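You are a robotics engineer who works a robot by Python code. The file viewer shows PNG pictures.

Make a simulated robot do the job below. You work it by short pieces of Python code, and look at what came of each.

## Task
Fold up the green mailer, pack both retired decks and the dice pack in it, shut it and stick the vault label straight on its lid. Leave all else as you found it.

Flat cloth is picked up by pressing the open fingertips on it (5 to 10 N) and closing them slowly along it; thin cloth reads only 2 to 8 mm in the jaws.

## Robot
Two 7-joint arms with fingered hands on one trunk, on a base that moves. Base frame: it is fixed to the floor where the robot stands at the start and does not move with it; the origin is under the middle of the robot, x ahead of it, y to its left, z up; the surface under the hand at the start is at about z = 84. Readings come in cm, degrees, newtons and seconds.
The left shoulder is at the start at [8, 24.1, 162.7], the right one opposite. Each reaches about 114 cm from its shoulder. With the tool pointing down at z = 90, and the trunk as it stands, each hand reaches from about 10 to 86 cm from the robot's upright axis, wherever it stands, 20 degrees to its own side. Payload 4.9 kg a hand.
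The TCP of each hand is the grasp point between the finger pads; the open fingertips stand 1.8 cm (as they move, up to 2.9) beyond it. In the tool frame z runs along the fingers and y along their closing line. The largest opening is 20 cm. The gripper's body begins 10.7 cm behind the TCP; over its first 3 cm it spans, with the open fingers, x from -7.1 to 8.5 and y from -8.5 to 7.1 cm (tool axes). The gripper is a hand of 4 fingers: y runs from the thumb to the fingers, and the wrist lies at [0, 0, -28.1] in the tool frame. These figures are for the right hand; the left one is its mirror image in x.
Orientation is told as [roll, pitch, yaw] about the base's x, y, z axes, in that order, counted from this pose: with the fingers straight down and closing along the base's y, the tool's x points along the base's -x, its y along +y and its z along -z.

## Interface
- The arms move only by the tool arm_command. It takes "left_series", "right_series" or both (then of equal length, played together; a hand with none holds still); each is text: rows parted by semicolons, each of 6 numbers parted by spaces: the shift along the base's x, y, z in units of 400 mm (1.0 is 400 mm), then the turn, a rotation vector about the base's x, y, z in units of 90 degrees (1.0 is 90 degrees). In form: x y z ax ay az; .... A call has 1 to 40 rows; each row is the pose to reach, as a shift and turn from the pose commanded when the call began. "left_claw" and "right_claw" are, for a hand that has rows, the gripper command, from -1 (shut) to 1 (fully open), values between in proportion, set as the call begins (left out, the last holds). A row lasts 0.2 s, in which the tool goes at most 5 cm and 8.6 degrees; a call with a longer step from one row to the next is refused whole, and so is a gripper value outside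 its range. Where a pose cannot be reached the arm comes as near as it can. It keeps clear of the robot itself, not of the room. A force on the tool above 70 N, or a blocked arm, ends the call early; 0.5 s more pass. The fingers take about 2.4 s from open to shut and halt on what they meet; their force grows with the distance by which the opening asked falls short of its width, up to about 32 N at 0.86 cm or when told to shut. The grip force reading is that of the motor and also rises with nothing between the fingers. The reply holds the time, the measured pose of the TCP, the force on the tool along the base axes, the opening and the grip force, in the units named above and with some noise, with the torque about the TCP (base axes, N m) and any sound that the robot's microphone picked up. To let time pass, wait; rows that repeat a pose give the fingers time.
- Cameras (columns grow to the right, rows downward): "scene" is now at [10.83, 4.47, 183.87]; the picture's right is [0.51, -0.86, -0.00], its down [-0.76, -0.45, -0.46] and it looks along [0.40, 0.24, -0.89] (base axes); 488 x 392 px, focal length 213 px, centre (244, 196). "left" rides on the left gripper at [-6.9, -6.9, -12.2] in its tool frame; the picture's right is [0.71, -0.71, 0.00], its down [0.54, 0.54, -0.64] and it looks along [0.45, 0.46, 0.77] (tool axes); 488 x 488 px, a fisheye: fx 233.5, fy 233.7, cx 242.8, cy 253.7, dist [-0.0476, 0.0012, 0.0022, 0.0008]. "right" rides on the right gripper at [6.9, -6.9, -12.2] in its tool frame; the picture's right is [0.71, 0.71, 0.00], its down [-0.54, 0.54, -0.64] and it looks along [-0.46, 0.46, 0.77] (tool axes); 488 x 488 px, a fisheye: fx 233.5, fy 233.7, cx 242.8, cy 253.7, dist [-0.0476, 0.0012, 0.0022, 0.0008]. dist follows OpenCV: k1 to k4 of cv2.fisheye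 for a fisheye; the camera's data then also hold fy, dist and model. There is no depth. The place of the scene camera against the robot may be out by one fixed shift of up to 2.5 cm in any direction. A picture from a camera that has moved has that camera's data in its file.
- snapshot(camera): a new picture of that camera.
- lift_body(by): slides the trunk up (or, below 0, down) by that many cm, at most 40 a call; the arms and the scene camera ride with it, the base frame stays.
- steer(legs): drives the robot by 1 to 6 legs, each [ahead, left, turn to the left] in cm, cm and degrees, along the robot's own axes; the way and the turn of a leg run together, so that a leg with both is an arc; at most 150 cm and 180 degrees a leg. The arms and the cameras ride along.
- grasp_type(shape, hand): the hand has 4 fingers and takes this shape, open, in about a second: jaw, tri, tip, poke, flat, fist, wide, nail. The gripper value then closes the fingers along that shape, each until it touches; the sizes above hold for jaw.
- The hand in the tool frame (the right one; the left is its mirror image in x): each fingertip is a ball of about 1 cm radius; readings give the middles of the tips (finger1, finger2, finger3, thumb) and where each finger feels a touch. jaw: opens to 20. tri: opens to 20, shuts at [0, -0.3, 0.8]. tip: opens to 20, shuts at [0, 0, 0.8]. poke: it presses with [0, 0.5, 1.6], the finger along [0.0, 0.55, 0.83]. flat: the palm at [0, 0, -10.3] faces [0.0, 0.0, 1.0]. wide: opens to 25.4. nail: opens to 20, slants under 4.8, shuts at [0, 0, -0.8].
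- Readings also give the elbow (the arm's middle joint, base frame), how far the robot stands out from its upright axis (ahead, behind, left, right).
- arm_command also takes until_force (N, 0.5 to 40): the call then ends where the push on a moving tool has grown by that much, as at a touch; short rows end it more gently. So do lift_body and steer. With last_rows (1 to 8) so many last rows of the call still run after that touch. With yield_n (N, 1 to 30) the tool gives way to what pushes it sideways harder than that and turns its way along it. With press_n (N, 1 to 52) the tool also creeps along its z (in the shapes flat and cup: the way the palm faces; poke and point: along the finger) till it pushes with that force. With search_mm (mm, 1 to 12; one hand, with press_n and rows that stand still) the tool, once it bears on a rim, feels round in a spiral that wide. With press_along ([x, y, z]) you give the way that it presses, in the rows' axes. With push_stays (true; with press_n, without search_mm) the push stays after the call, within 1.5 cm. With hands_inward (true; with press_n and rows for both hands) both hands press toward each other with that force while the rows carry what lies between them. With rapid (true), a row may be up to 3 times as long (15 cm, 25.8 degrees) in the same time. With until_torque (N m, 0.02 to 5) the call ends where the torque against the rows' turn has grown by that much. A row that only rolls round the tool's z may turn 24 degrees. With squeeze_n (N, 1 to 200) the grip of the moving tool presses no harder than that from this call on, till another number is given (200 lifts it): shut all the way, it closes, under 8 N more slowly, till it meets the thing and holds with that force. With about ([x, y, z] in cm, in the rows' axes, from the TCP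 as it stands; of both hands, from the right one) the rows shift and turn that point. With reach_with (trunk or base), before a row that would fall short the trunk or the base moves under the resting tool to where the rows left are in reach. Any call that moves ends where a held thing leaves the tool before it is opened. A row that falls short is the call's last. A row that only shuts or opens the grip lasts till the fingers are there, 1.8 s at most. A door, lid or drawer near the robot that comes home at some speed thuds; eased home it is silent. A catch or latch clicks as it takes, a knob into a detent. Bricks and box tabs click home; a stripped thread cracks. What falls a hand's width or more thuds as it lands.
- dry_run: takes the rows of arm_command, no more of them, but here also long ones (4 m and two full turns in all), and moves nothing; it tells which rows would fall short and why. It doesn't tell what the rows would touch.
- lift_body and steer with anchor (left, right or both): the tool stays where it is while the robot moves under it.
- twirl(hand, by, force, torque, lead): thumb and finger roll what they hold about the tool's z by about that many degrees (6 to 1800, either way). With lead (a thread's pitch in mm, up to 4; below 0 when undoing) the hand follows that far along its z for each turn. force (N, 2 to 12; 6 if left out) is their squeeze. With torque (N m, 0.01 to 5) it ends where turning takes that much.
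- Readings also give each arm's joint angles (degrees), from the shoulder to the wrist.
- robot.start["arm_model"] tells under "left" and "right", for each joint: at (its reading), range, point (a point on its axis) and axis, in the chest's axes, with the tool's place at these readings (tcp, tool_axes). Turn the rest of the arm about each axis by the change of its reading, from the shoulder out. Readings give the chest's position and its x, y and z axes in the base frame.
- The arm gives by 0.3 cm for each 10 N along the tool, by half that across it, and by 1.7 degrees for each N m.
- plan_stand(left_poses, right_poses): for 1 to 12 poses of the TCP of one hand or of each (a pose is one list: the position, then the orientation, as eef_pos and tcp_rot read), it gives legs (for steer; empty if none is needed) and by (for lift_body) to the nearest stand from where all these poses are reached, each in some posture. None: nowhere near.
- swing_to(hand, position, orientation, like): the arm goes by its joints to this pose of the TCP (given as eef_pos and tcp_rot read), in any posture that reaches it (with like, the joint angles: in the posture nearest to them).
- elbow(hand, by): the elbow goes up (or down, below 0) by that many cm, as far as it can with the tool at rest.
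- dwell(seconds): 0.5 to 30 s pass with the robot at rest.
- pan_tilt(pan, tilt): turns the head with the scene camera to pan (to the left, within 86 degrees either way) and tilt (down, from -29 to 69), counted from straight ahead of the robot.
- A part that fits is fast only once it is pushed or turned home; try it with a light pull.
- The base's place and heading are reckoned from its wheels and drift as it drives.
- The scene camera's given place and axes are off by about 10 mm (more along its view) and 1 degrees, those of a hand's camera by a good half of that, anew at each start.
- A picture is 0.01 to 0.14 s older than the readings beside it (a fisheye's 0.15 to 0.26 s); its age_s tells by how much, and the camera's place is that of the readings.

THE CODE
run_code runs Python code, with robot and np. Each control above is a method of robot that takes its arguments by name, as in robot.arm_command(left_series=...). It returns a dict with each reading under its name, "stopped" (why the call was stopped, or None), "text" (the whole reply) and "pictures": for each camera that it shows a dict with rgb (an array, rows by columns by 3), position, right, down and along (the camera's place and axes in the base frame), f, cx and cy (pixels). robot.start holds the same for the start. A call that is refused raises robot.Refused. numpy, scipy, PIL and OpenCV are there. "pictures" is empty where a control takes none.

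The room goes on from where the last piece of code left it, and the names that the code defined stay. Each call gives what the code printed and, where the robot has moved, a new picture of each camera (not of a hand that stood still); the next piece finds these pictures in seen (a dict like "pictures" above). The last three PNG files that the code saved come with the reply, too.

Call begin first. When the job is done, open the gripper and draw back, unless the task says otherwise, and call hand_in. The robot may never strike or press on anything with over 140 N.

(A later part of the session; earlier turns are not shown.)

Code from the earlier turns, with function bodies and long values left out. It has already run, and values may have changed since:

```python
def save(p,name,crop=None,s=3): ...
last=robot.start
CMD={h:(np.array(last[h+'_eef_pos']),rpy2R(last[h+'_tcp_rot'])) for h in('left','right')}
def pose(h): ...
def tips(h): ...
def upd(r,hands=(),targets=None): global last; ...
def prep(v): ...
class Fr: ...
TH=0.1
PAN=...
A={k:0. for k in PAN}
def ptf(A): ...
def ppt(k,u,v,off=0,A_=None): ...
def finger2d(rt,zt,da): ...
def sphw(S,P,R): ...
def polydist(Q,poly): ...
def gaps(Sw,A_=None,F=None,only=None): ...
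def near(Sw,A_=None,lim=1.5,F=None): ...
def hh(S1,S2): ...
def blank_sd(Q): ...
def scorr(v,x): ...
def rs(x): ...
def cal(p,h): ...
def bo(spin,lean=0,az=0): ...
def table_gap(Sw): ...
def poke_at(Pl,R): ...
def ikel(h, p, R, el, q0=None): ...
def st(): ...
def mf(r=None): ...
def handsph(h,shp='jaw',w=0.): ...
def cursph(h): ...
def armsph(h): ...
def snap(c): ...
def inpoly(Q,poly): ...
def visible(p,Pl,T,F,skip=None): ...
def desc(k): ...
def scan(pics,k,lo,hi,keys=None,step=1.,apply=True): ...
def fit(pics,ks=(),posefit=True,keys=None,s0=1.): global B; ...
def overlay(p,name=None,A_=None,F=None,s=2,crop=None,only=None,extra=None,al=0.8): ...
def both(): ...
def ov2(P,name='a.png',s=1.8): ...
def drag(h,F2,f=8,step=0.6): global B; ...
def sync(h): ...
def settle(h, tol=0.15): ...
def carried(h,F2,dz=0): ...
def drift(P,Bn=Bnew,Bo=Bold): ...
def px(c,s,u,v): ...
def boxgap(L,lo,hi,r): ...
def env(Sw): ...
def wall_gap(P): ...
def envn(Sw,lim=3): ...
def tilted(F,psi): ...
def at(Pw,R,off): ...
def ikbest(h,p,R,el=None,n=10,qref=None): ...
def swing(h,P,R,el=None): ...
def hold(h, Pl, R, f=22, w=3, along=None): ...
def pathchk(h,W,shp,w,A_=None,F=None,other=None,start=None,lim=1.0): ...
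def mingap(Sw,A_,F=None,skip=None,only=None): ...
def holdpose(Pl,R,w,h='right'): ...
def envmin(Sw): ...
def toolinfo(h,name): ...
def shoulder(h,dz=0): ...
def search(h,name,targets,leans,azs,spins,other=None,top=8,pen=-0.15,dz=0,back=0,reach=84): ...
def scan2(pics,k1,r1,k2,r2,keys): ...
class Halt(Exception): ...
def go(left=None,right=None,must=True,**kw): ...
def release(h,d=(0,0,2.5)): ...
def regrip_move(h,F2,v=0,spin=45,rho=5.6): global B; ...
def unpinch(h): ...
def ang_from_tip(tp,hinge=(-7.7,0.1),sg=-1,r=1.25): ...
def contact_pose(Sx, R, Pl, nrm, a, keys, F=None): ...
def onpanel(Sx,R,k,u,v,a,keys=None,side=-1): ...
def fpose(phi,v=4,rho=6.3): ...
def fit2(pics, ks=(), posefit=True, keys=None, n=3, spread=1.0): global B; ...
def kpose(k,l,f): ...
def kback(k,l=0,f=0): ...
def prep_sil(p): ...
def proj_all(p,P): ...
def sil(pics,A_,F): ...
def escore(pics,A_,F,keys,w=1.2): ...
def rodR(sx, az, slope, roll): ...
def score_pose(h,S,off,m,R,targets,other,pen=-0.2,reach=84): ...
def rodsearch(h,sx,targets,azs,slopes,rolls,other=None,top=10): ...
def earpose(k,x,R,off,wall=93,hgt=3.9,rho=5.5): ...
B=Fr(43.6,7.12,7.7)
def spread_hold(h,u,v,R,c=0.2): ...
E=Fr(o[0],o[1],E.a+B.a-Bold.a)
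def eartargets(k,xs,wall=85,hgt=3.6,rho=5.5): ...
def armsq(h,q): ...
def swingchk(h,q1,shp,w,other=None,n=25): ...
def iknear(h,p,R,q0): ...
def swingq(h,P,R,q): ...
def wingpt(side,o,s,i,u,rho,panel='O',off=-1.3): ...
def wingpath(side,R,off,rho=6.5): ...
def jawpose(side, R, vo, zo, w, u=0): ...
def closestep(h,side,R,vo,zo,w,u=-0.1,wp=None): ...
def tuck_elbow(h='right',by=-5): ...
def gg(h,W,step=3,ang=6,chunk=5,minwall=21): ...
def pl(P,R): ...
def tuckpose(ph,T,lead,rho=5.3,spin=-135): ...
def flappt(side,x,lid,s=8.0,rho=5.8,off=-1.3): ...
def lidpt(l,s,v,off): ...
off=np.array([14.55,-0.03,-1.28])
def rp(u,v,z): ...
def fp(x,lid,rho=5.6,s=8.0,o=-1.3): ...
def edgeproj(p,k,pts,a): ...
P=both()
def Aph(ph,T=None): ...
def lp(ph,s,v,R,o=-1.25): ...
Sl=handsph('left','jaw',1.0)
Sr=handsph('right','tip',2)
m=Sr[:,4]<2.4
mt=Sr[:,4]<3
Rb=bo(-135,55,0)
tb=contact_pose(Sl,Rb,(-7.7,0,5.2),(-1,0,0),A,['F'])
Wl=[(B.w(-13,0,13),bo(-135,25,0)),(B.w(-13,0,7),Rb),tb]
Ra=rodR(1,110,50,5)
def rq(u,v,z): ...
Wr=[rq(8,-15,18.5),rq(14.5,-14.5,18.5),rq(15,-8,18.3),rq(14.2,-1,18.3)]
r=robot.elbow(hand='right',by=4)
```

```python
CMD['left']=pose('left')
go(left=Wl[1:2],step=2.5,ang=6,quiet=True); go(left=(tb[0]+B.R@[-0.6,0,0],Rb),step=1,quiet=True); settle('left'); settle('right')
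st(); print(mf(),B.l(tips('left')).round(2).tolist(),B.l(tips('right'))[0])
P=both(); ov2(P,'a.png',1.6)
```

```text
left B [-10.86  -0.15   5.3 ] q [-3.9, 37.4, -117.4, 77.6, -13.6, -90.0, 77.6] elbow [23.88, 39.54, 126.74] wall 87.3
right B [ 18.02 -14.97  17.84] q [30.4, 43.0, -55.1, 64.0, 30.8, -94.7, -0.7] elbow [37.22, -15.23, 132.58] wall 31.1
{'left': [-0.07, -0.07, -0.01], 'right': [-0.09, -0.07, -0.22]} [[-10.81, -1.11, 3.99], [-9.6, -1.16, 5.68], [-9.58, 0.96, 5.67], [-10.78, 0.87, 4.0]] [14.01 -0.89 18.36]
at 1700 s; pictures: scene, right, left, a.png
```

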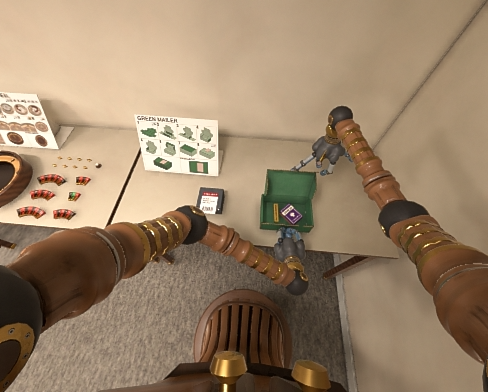

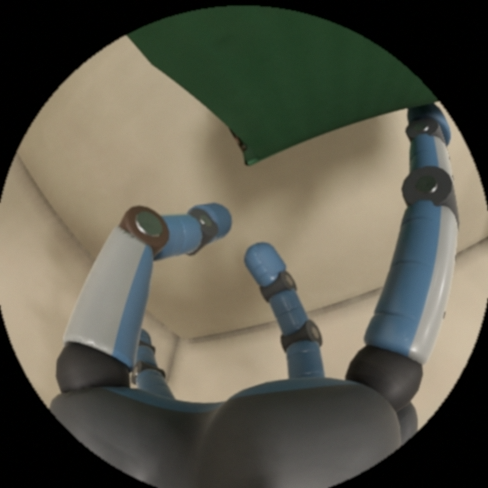

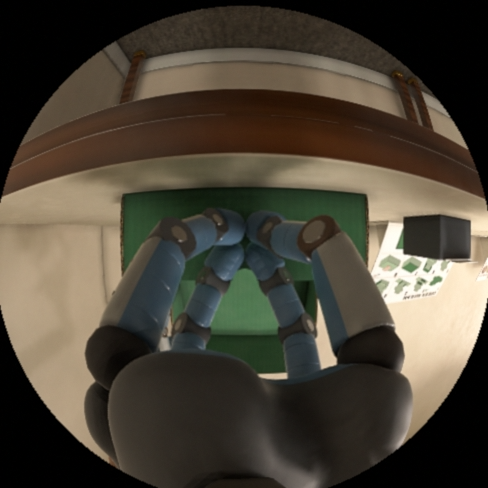

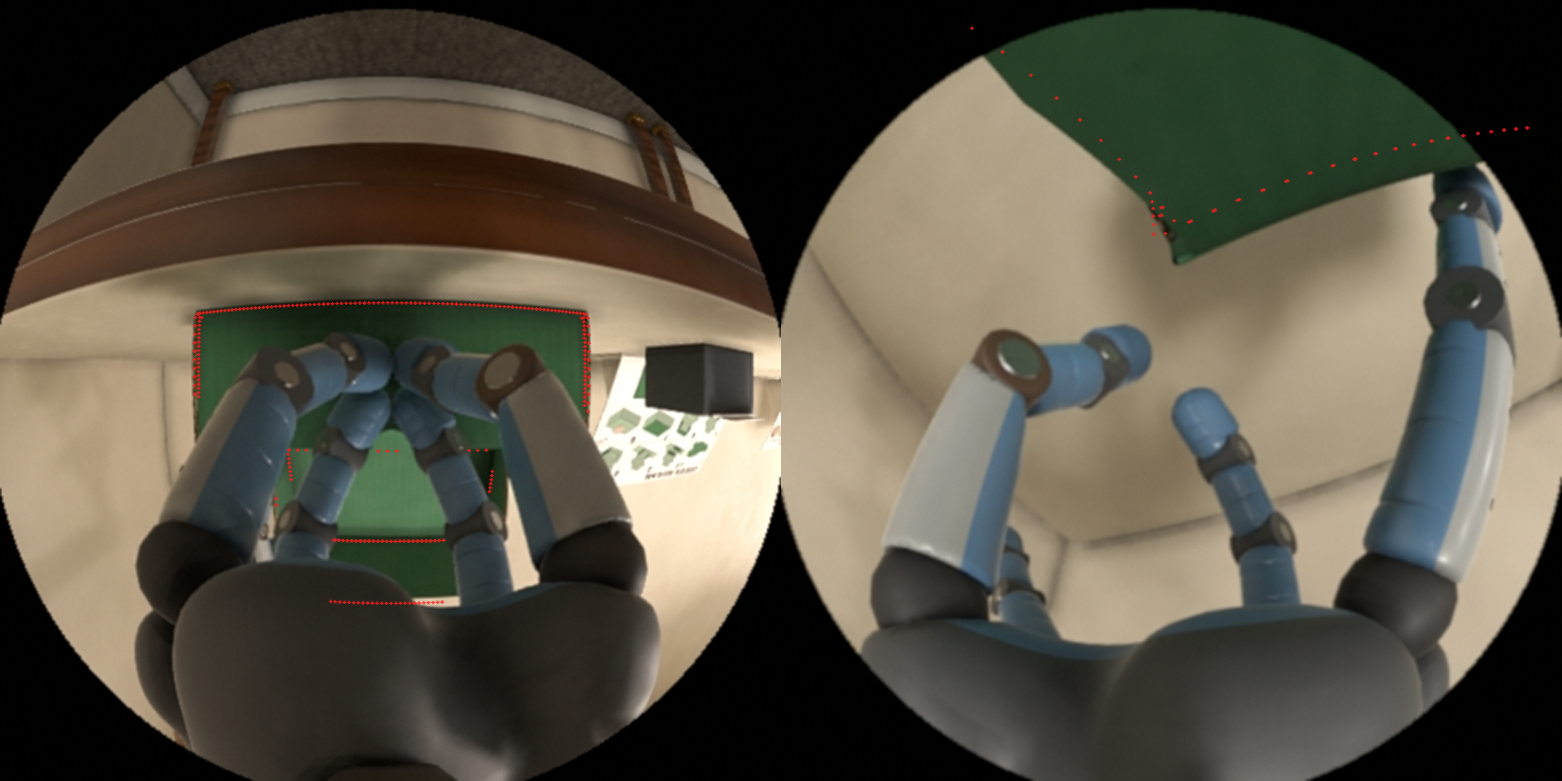

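```python
go(left=(tb[0]+B.R@[0.05,0.1,0],Rb),step=0.5,hold=3,quiet=True); print(mf())
def rodph():
    t=B.l(tips('right'))[0]; d=np.array([t[0]-7.7,t[2]-8.1]); r=np.linalg.norm(d); return round(float(np.degrees(np.arctan2(-d[0],d[1])+np.arcsin(1.25/r))),1),round(float(r),1)
def lidgo(phs,s=11,v=-1):
    for ph in phs:
        go(right=lp(ph,s,v,Ra),step=0.7,hold=3,quiet=True); f=mf()
        print(ph,rodph(),'R',(B.R.T@f['right']).round(1),'L',(B.R.T@f['left']).round(1),'wall',round(float(wall_gap(last['right_elbow'])),1),'q6',last['right_joint angles'][5])
        if np.linalg.norm(f['right'])>6.5 or wall_gap(last['right_elbow'])<20: print('halt'); break
lidgo([-15,-8,0,6,12])
P=both(); A.update(Aph(rodph()[0])); ov2(P,'a.png',1.6)
```

```text
{'left': [-1.11, -0.66, -0.02], 'right': [0.08, -0.29, 0.05]}
-15 (-14.1, 11.3) R [-0.1 -0.2  0.3] L [-1.   0.   0.8] wall 30.7 q6 -97.5
-8 (-7.4, 11.4) R [ 0.3 -0.5  0.2] L [-0.9 -0.2  0.5] wall 30.2 q6 -99.5
0 (0.2, 11.5) R [ 1.1  0.1 -0.4] L [-1.6 -0.  -0.6] wall 30.0 q6 -101.3
6 (6.5, 11.3) R [ 1.  -0.4  0.1] L [-0.9  0.2  0.2] wall 30.0 q6 -102.5
12 (11.9, 10.8) R [0.8 0.2 0.3] L [-1.1  0.1  0.2] wall 29.9 q6 -103.0
at 1708 s; pictures: scene, right, left, a.png
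```

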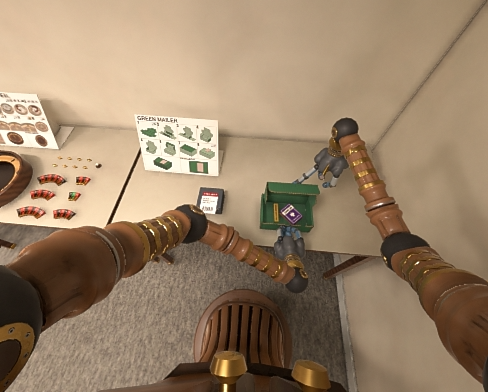

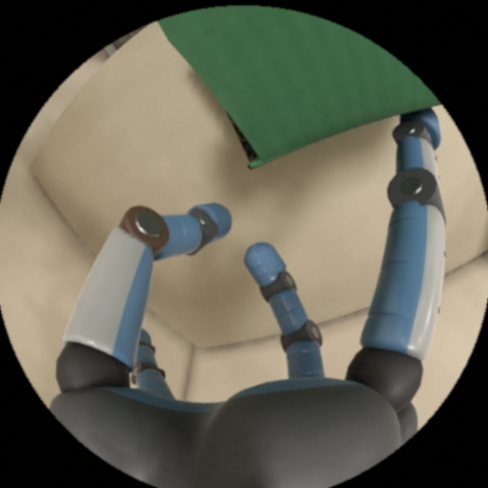

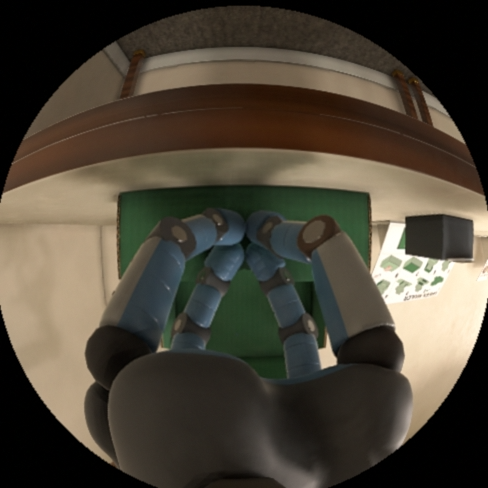

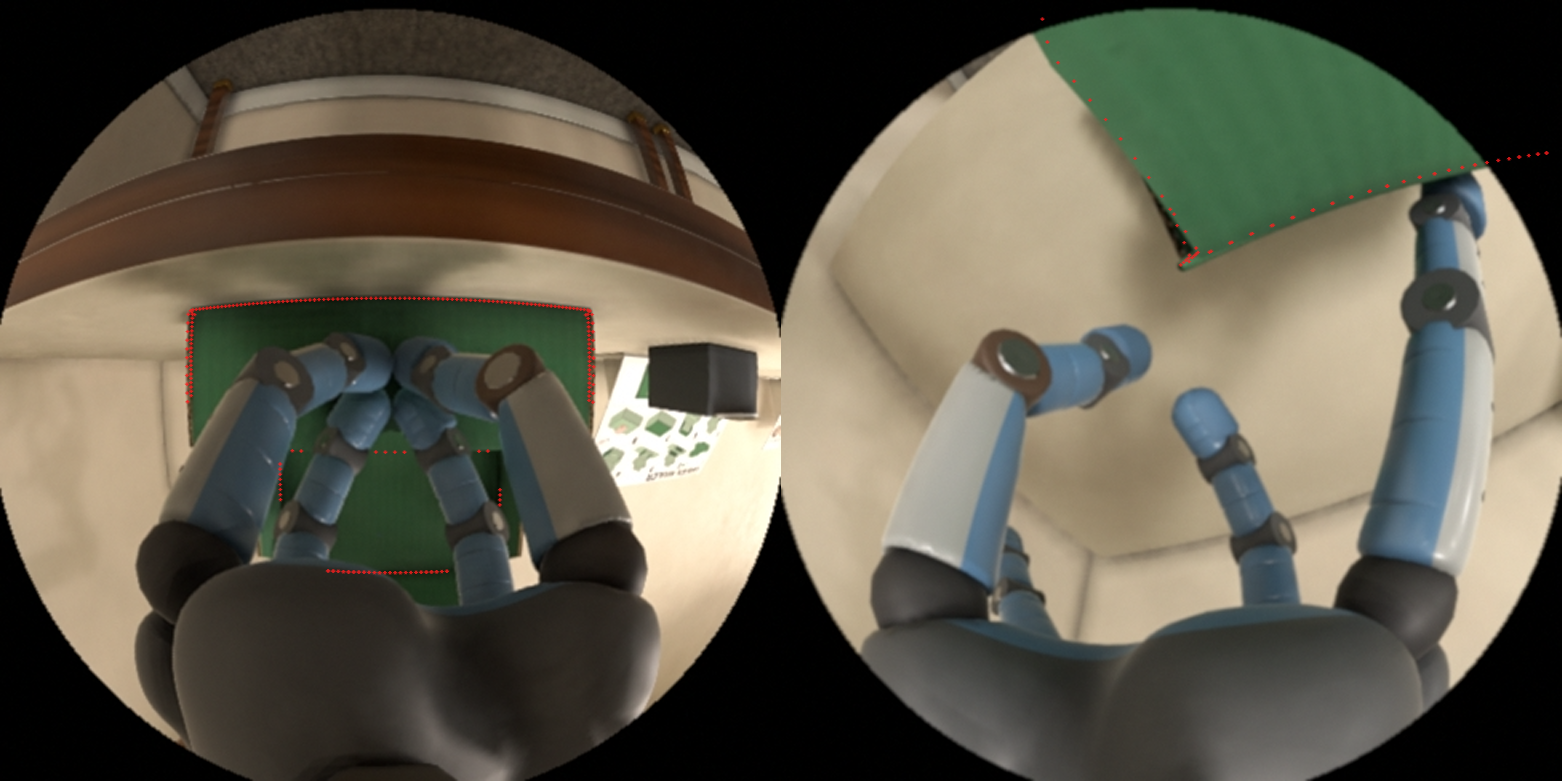

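```python
lidgo([17,22,27,32,37,42,47,51])
P=both(); A.update(Aph(rodph()[0])); ov2(P,'a.png',1.6)
p=snap('scene'); save(p,'s.png',(240,150,350,260),8)
```

```text
17 (16.6, 11.9) R [ 1.3 -0.4 -0.5] L [-1.1  0.2 -0.2] wall 29.9 q6 -103.7
22 (20.8, 12.0) R [1.4 0.3 0.2] L [-1.9 -0.1  0.8] wall 30.1 q6 -104.3
27 (26.8, 12.0) R [1.6 0.5 0.5] L [-0.7  0.1 -0.4] wall 30.0 q6 -104.5
32 (29.8, 12.0) R [1.9 0.5 0.5] L [-1.4  0.4  0.3] wall 30.3 q6 -104.8
37 (34.4, 11.8) R [2.3 0.7 0.4] L [-1.7 -0.2  0. ] wall 30.6 q6 -105.0
42 (38.4, 12.1) R [2.2 0.5 0.4] L [-1.3  0.  -0.2] wall 31.0 q6 -105.1
47 (42.6, 11.9) R [2.3 0.5 0.2] L [-1.3  0.2 -0.4] wall 30.9 q6 -104.9
51 (47.2, 11.9) R [ 2.3 -0.   0.5] L [-1.7  0.2  0.6] wall 31.4 q6 -104.7
at 1720 s; pictures: scene, right, a.png, s.png
```

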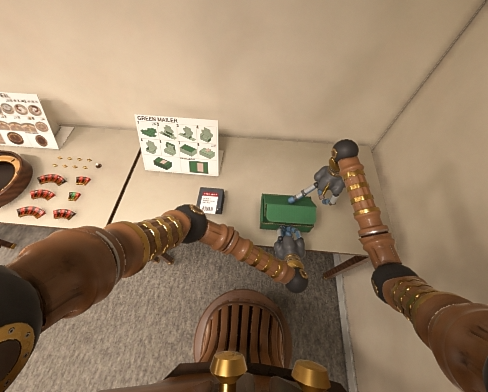

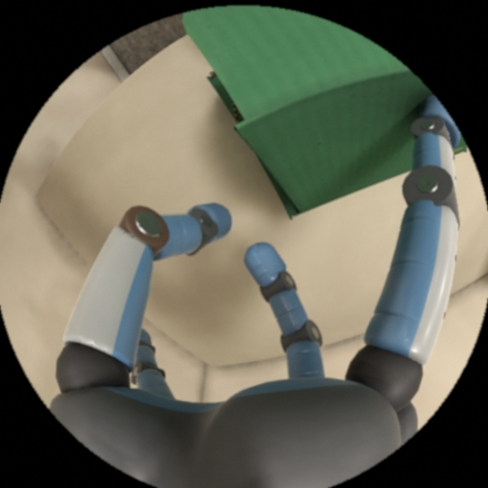

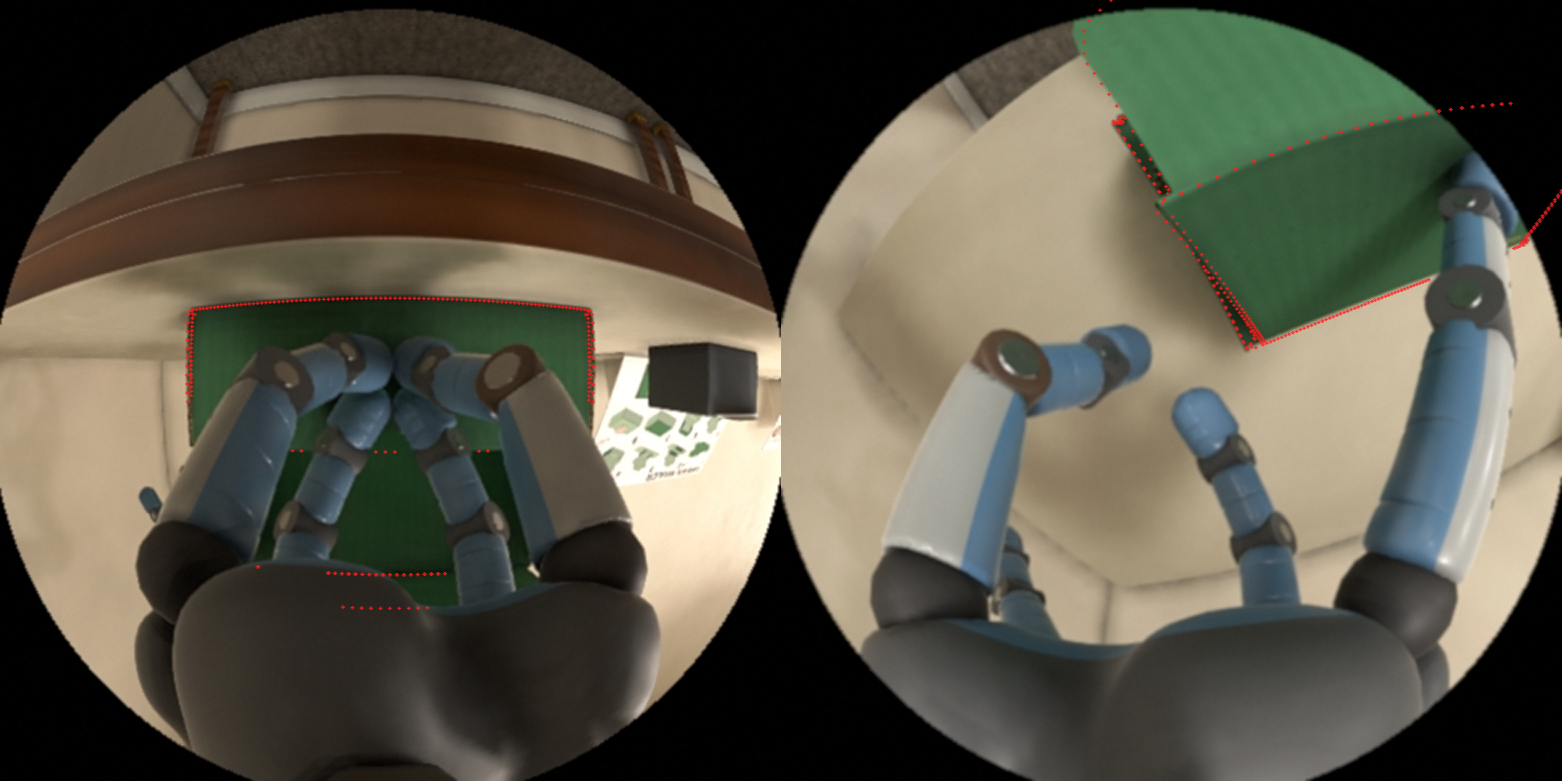

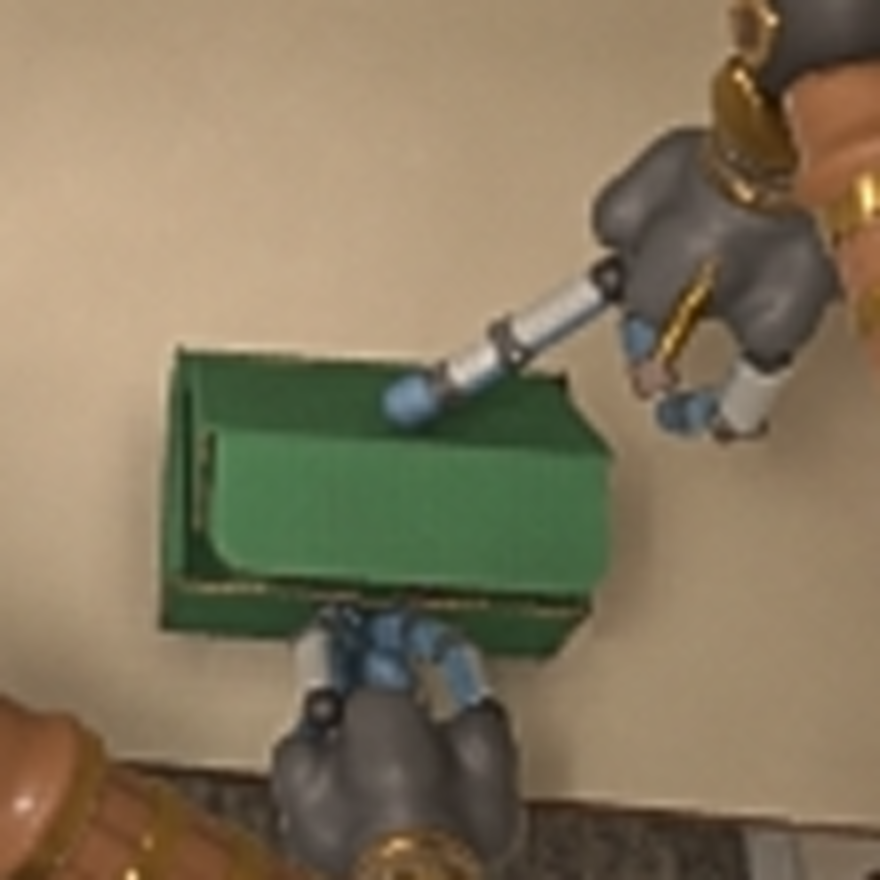

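```python
for s in(10.5,10,9.5):
    lidgo([52],s)
P=both(); A.update(Aph(rodph()[0])); fit2(P,('lid','T'),False,['lid','T'],n=2); ov2(P,'a.png',1.6); print(A['lid']+A['K']-90)
```

```text
52 (47.3, 11.5) R [0.2 0.6 1.6] L [-1.5 -0.2  0.3] wall 31.4 q6 -103.9
52 (47.6, 11.1) R [0.6 0.2 1.7] L [-1.3 -0.3 -0.1] wall 31.3 q6 -103.3
52 (48.6, 10.7) R [0.5 0.1 1.5] L [-0.6 -0.3  0.2] wall 31.2 q6 -102.6
-82 [54.56 10.59] 10.7 {'lid': 49.2, 'T': 60.7}
-92 [54.56 10.59] 10.7 {'lid': 52.3, 'T': 67.2}
47.89999999999998
at 1724 s; pictures: scene, right, a.png
```

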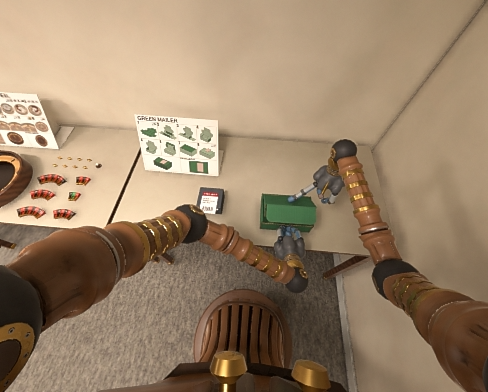

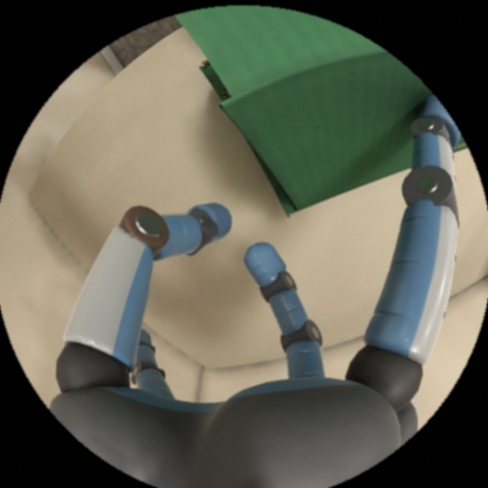

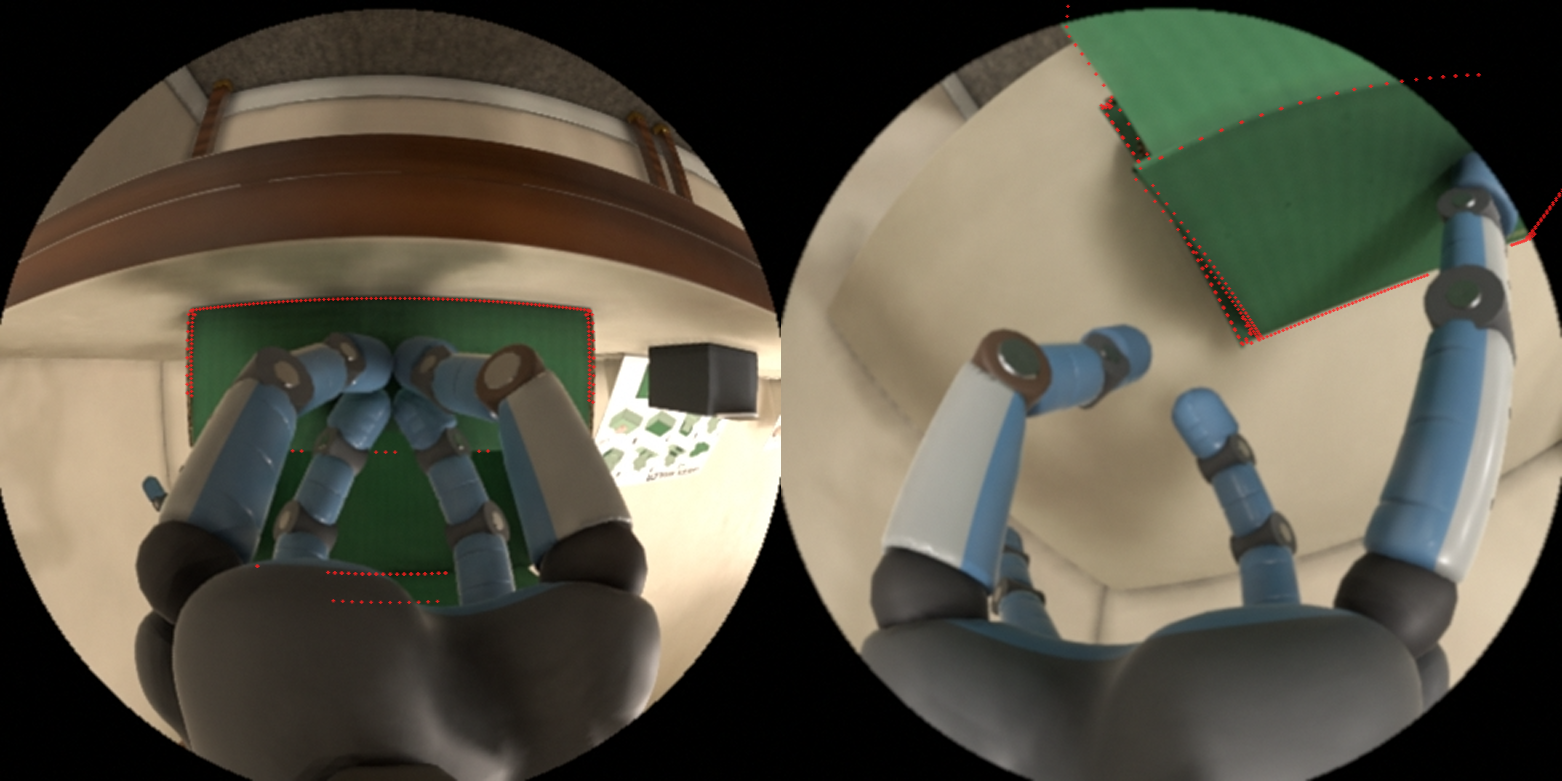

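```python
A.update(Aph(48.3,60))
Sl=handsph('left','jaw',0.2)
pl,Rl=pose('left'); tl=(tips('left')-pl)@Rl; print(tl)
offU=(tl[1]+tl[2])/2
def tp(ph,T,rho,lean,v=0.5,o=-1.2): return at(B.w(ppt('T',30.9+rho,v,o,Aph(ph,T))),bo(-135,lean,0),offU)
Sr_=cursph('right')
for ph,T,rho,lean in [(48.3,60,5.8,14),(48.3,75,5.8,28),(49,90,5.6,42),(50,106,5.4,55),(58,108,5.3,60),(66,108,5,60),(70,105,4.3,60)]:
    t=tp(ph,T,rho,lean); Sw=sphw(Sl,*t); g=gaps(Sw,Aph(ph,T))
    q,err,pts=iknear('left',*t,last['left_joint angles'])
    Sr2=sphw(Sr,*lp(ph+4,9.5,-1,Ra))
    print(ph,T,B.l(t[0]).round(1),{k:v[:2] for k,v in g.items() if v[0]<1.5},'hh',round(hh(Sw,Sr2),1),q.round(0),'wrist-relbow',round(float(np.linalg.norm(t[0]-t[1][:,2]*28.1-last['right_elbow'])),0),'tip',ppt('T',38.4,0,0,Aph(ph,T)).round(2))
```

```text
[[-1.43 -0.06  0.78]
 [-0.05  1.43  0.84]
 [ 1.51 -0.05  0.84]
 [-0.01 -1.44  0.81]]
48.3 60 [-10.5   0.5  18.1] {'T': (-0.06, 2.9)} hh 4.3 [ 12.  46. -99. 100.  31. -91.  48.] wrist-relbow 29.0 tip [-10.51   0.    15.89]
48.3 75 [-10.2   0.5  16.3] {'T': (-0.06, 2.9)} hh 6.0 [  11.   46. -108.  101.   16.  -91.   57.] wrist-relbow 25.0 tip [-9.66  0.   14.13]
49 90 [-9.4  0.5 14.6] {'T': (-0.05, 2.9)} hh 7.0 [   7.   45. -115.   98.    2.  -92.   65.] wrist-relbow 24.0 tip [-8.43  0.   12.44]
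50 106 [-8.2  0.5 13.1] {'T': (-0.03, 12.9)} hh 5.9 [   3.   44. -119.   90.  -11.  -95.   72.] wrist-relbow 25.0 tip [-6.73  0.   11.05]
58 108 [-8.6  0.5 10.9] {'F': (0.42, 22.9), 'T': (-0.01, 2.9)} hh 5.7 [  -0.   41. -120.   84.  -16.  -95.   76.] wrist-relbow 27.0 tip [-6.74  0.    8.92]
66 108 [-8.9  0.5  9. ] {'F': (-0.52, 32.9), 'T': (0.02, 2.9)} hh 5.5 [  -1.   40. -120.   81.  -16.  -93.   77.] wrist-relbow 28.0 tip [-6.69  0.    6.88]
70 105 [-9.1  0.5  8.7] {'F': (-0.48, 2.9), 'T': (0.03, 2.9)} hh 5.4 [  -2.   40. -120.   81.  -16.  -93.   78.] wrist-relbow 28.0 tip [-6.96  0.    5.89]
at 1724 s; pictures: none, as the robot has not moved
```

```python
t0=tp(48.3,60,5.5,16,o=-2.6)
Wl=[(B.w(-15.5,0,7),Rb),(B.w(-17,0.5,15),bo(-135,45,0)),(B.w(-14.5,0.5,20.5),bo(-135,28,0)),t0]
pathchk('left',Wl,'jaw',0.5,other=cursph('right'),lim=3)
go(left=(CMD['left'][0]+B.R@[-1,0,0],None),step=0.5,hold=3,quiet=True); print(mf(),rodph())
go(left=Wl,step=2.5,ang=6,quiet=True); settle('left'); print(mf(),rodph())
def tuckgo(L):
    for ph,T,rho,lean in L:
        go(left=tp(ph,T,rho,lean),step=0.6,ang=4,hold=3,quiet=True); f=mf()
        print(ph,T,rodph(),'R',(B.R.T@f['right']).round(1),'L',(B.R.T@f['left']).round(1),B.l(tips('left')[1:3].mean(0)).round(2))
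        if np.linalg.norm(f['left'])>7: print('halt'); break
P=both(); ov2(P,'a.png',1.6)
```

```text
{'F': (0.9, 2.9, 0), 'T': (1.33, 2.9, 3)}
{'left': [0.35, 0.24, 0.05], 'right': [0.28, -0.2, 1.11]} (48.7, 10.6)
{'left': [0.02, -0.1, 0.09], 'right': [0.76, 0.06, 0.94]} (48.8, 10.6)
at 1730 s; pictures: scene, left, a.png
```

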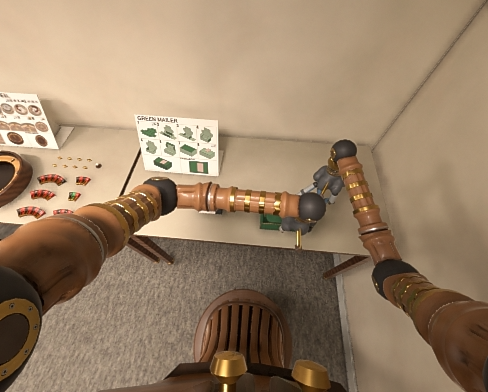

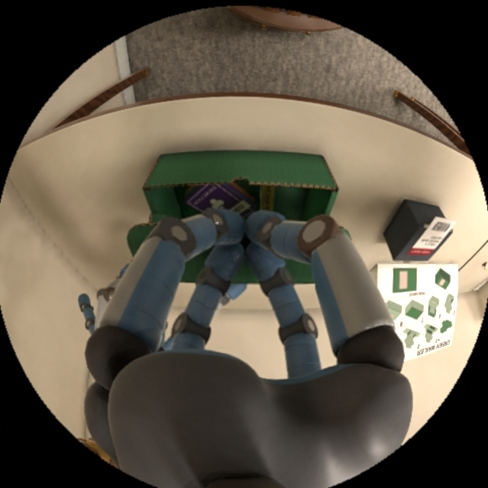

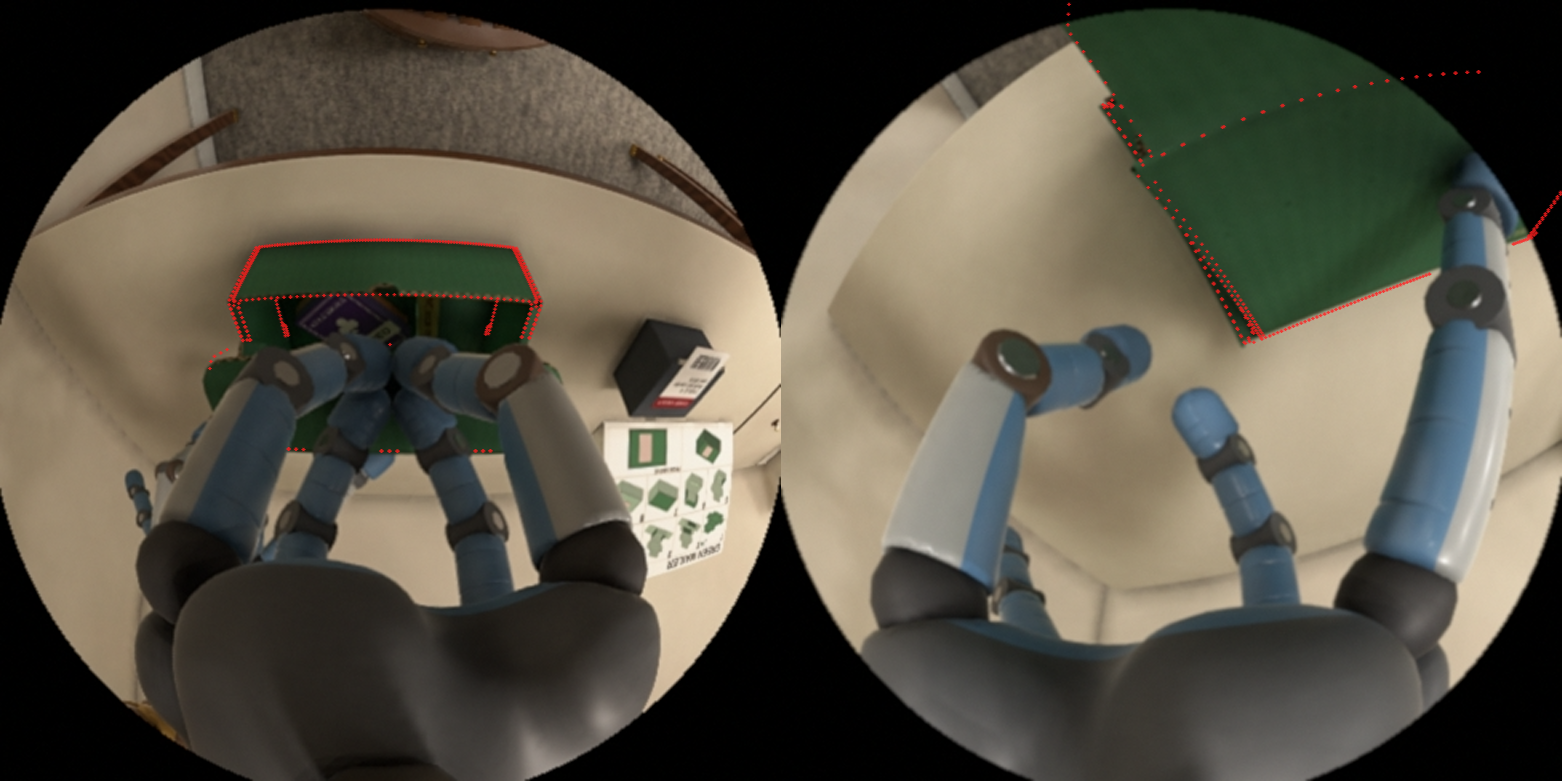

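```python
tuckgo([(48.3,62,5.5,16),(48.3,70,5.4,23),(48.3,78,5.3,30),(48.3,85,5.2,36),(48.3,92,5.1,42)])
P=both(); A.update(Aph(48.5,92)); ov2(P,'a.png',1.6)
```

```text
48.3 62 (49.1, 10.6) R [0.6 0.  0.5] L [-0.4 -0.3  0.7] [-8.9   0.33 17.36]
48.3 70 (53.1, 9.4) R [0.2 0.4 0.9] L [-0.8 -0.3  0.6] [-8.64  0.58 16.76]
48.3 78 (53.0, 9.5) R [0.  0.3 0. ] L [-1.3  0.2  1.5] [-8.35  0.56 16.15]
48.3 85 (52.2, 9.8) R [-0.  -0.3 -0.3] L [-1.6  0.5  1.9] [-7.96  0.41 15.65]
48.3 92 (51.5, 10.0) R [ 0.2 -0.1  0. ] L [-1.1  0.2  0.8] [-7.3   0.31 15.18]
at 1737 s; pictures: scene, left, a.png
```

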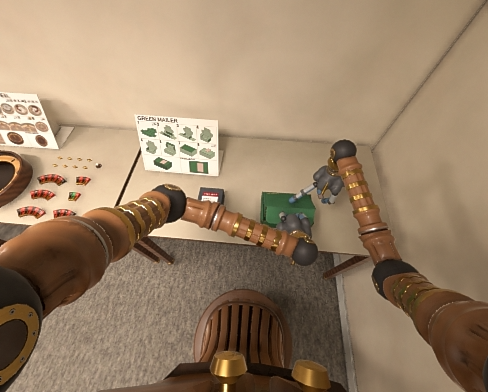

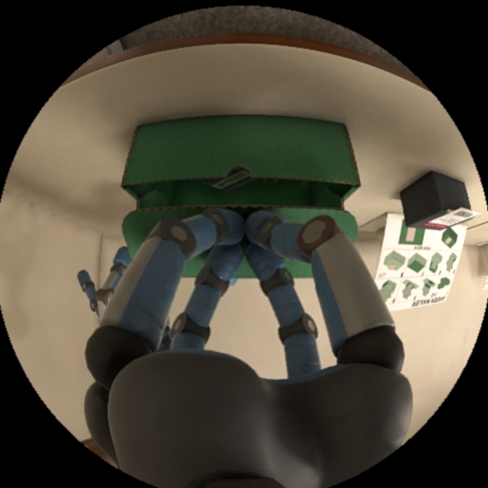

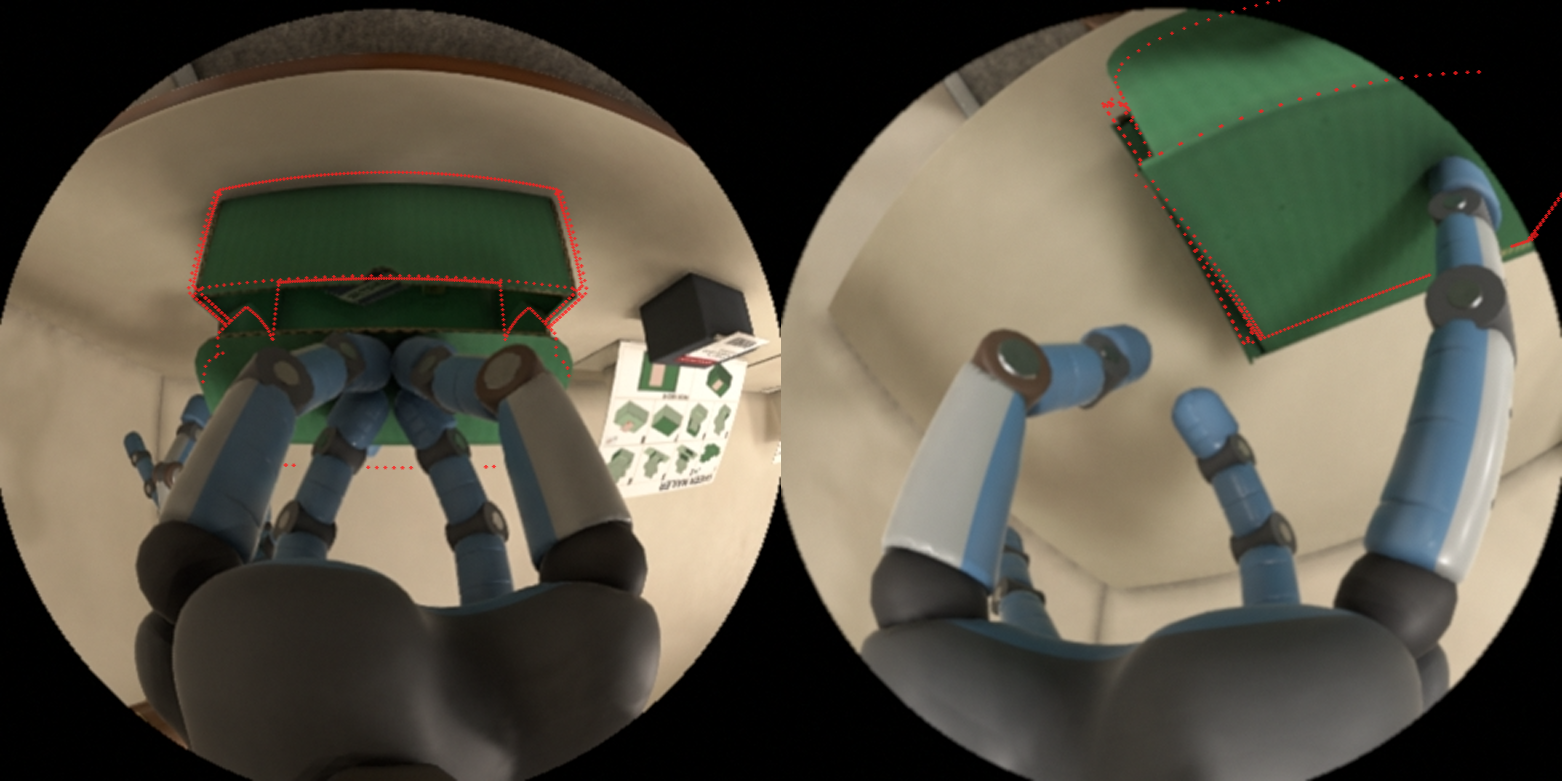

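```python
B=Fr(*B.w(1.0,0,0)[:2],B.a); A.update(Aph(53,80))
fit2(P,('lid','T'),True,None,n=3); ov2(P,'a.png',1.6); print(A['lid']+A['K']-90,A['T'],rodph())
R_,t_=ptf(A)['T']; print((B.l(tips('left'))-t_)@R_-[30.9,0,TH])
```

```text
537 [55.78 10.66] 10.6 {'lid': 57.0, 'T': 74.3}
555 [55.64 10.69] 10.8 {'lid': 56.3, 'T': 76.7}
560 [55.64 10.68] 10.9 {'lid': 56.6, 'T': 75.4}
55.28879429257901 75.40373558686184 (55.1, 10.8)
[[ 6.06 -0.54 -1.35]
 [ 3.99 -0.62 -1.18]
 [ 3.97  1.5  -1.4 ]
 [ 6.02  1.44 -1.31]]
at 1737 s; pictures: a.png
```

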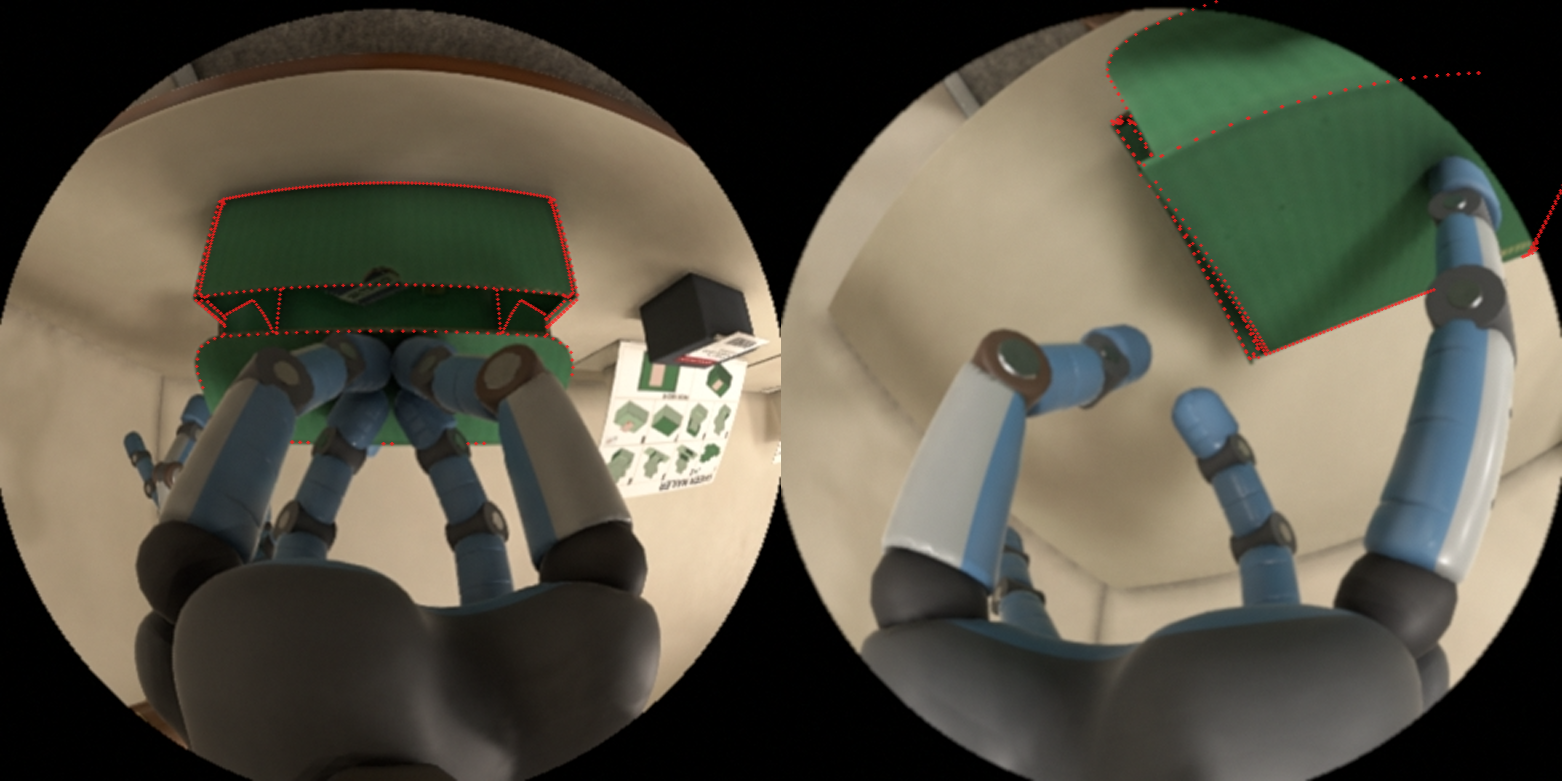

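```python
print(B.l(tips('right'))[0])
Wr=[rq(3,-1,17),rq(10,-1,13.5),rq(11,0,9),rq(10.3,0.3,6.0)]
pathchk('right',Wr+[rq(9,0.3,6)],'tip',2,other=cursph('left'),lim=3)
for t in Wr: print(iknear('right',*t,last['right_joint angles'])[:2])
gg('right',Wr,step=1.5); settle('right'); print(mf())
for u in(9.3,8.9,8.6,8.3):
    go(right=rq(u,0.3,6.0),step=0.5,hold=4,quiet=True); f=mf(); print(u,B.l(tips('right'))[0].round(2),(B.R.T@f['right']).round(1),(B.R.T@f['left']).round(1))
    if (B.R.T@f['right'])[0]>0.6: break
P=both(); ov2(P,'a.png',1.6)
```

```text
[-0.37 -1.01 15.26]
{'K': (-0.09, 2.9, 4), 'KR': (2.23, 31.7, 4), 'OR': (2.0, 31.4, 4), 'SR': (2.07, 31.4, 4), 'IR': (2.75, 31.4, 4), 'lid': (0.61, 2.5, 4)}
(array([  43.08,   30.79,  -60.25,   83.14,   23.54, -101.86,   -0.57]), 0.0)
(array([ 31.49,  39.09, -56.06,  63.05,  28.39, -91.01,  -1.31]), 0.01)
(array([ 26.37,  40.44, -55.28,  52.69,  29.49, -83.5 ,  -1.96]), 0.02)
(array([ 24.89,  39.88, -55.41,  48.65,  29.55, -79.58,  -2.33]), 0.02)
!! off target right 0.6 0.2
{'left': [-1.08, -0.57, 0.85], 'right': [0.32, -0.23, 0.26]}
9.3 [9.22 0.3  6.28] [0.1 0.2 0.1] [-1.3  0.1  1.3]
8.9 [8.95 0.27 6.29] [-0.2  0.2  0. ] [-1.3 -0.4  1.1]
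8.6 [8.81 0.41 6.11] [0.5 0.  0.4] [-1.5 -0.1  0.8]
8.3 [8.65 0.17 6.08] [ 3.  -0.2  0.6] [-0.9 -0.1  1. ]
at 1749 s; pictures: scene, right, a.png
```

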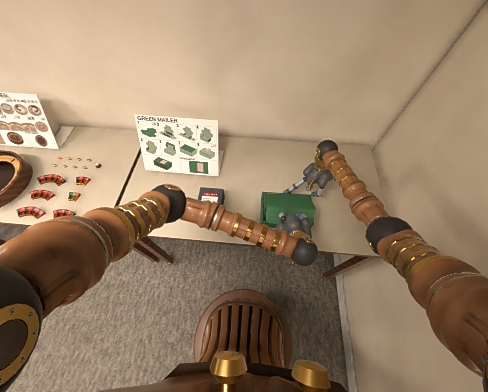

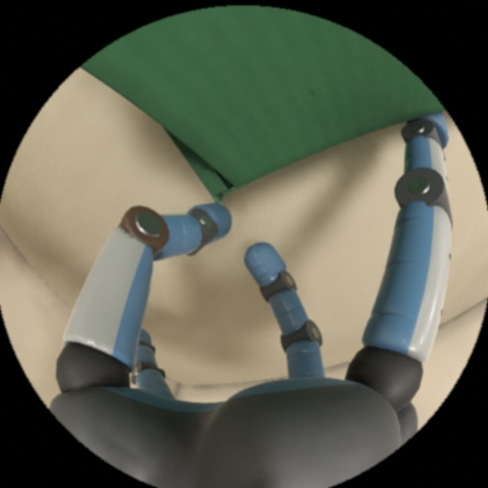

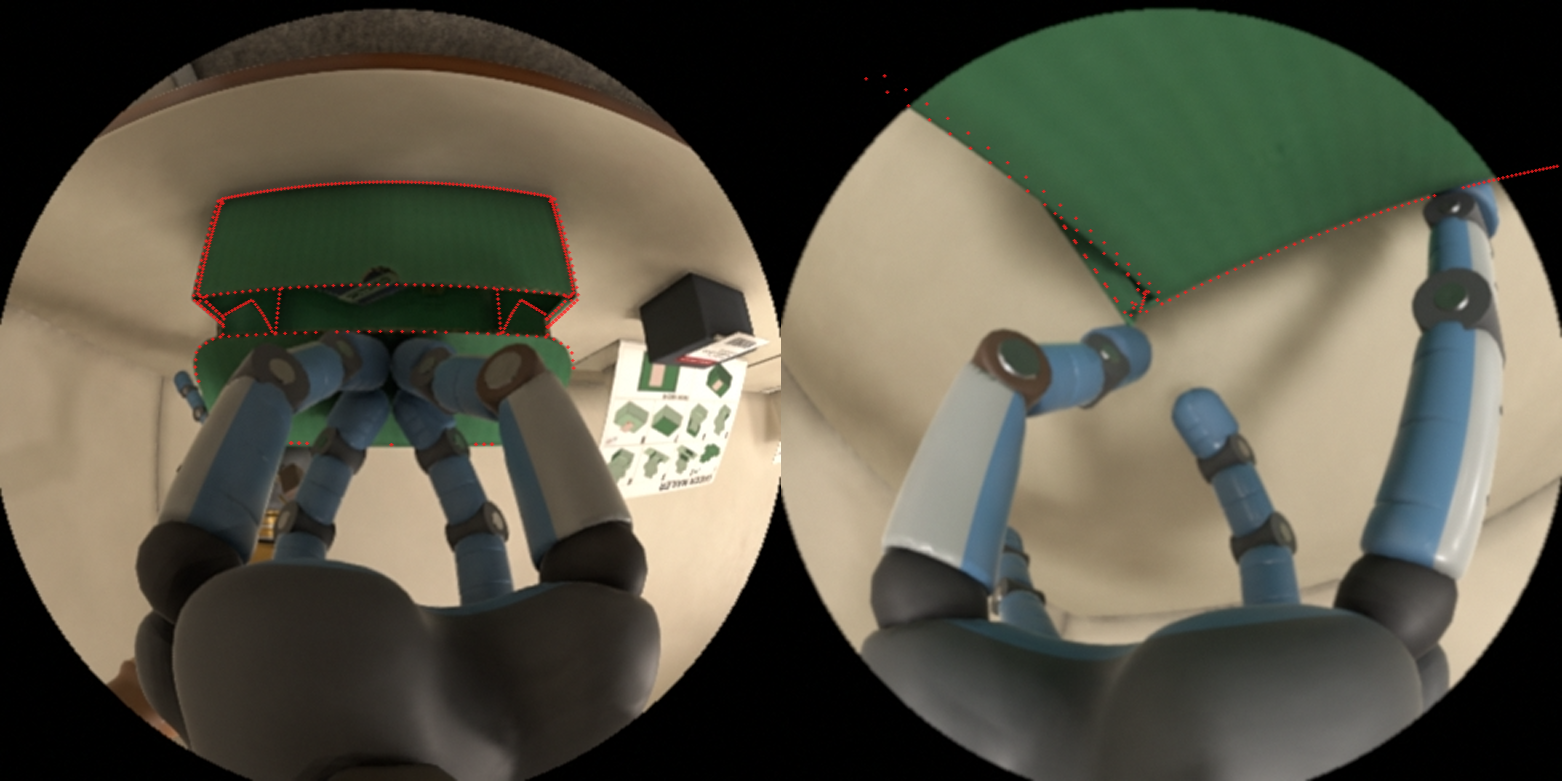

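```python
A.update(Aph(55.3,75.4))
tuckgo([(55,82,4.0,46),(54.5,89,4.0,50),(54,96,4.0,53),(54,102,4.0,56)])
P=both(); A.update(Aph(54,102)); fit2(P,('lid','T'),True,None,n=2); ov2(P,'a.png',1.6); print(A['lid']+A['K']-90,A['T'])
R_,t_=ptf(A)['T']; print((B.l(tips('left'))-t_)@R_-[30.9,0,TH],ppt('T',38.4,0,0))
```

```text
55 82 (-119.4, 2.4) R [3.6 0.2 0.4] L [-3.2 -0.2  1.9] [-8.07  0.36 14.81]
54.5 89 (-120.8, 2.3) R [ 2.9 -0.2  0.2] L [-3.3 -0.8  2. ] [-7.61  0.36 14.58]
54 96 (-105.5, 1.8) R [ 4.3 -1.1 -1.3] L [-3.9  0.   2.4] [-7.53  0.5  14.28]
54 102 (-97.8, 1.6) R [ 3.5  0.  -0.9] L [-3.7 -0.2  2.8] [-7.24  0.49 14.06]
446 [55.46 10.86] 11.3 {'lid': 56.9, 'T': 104.2}
443 [55.44 10.85] 11.4 {'lid': 57.0, 'T': 103.9}
55.599999999999994 104.2
[[ 5.4  -0.63 -1.77]
 [ 3.38 -0.82 -1.47]
 [ 3.36  1.49 -1.41]
 [ 5.42  1.5  -1.83]] [-7.17  0.    9.69]
at 1754 s; pictures: scene, left, a.png
```

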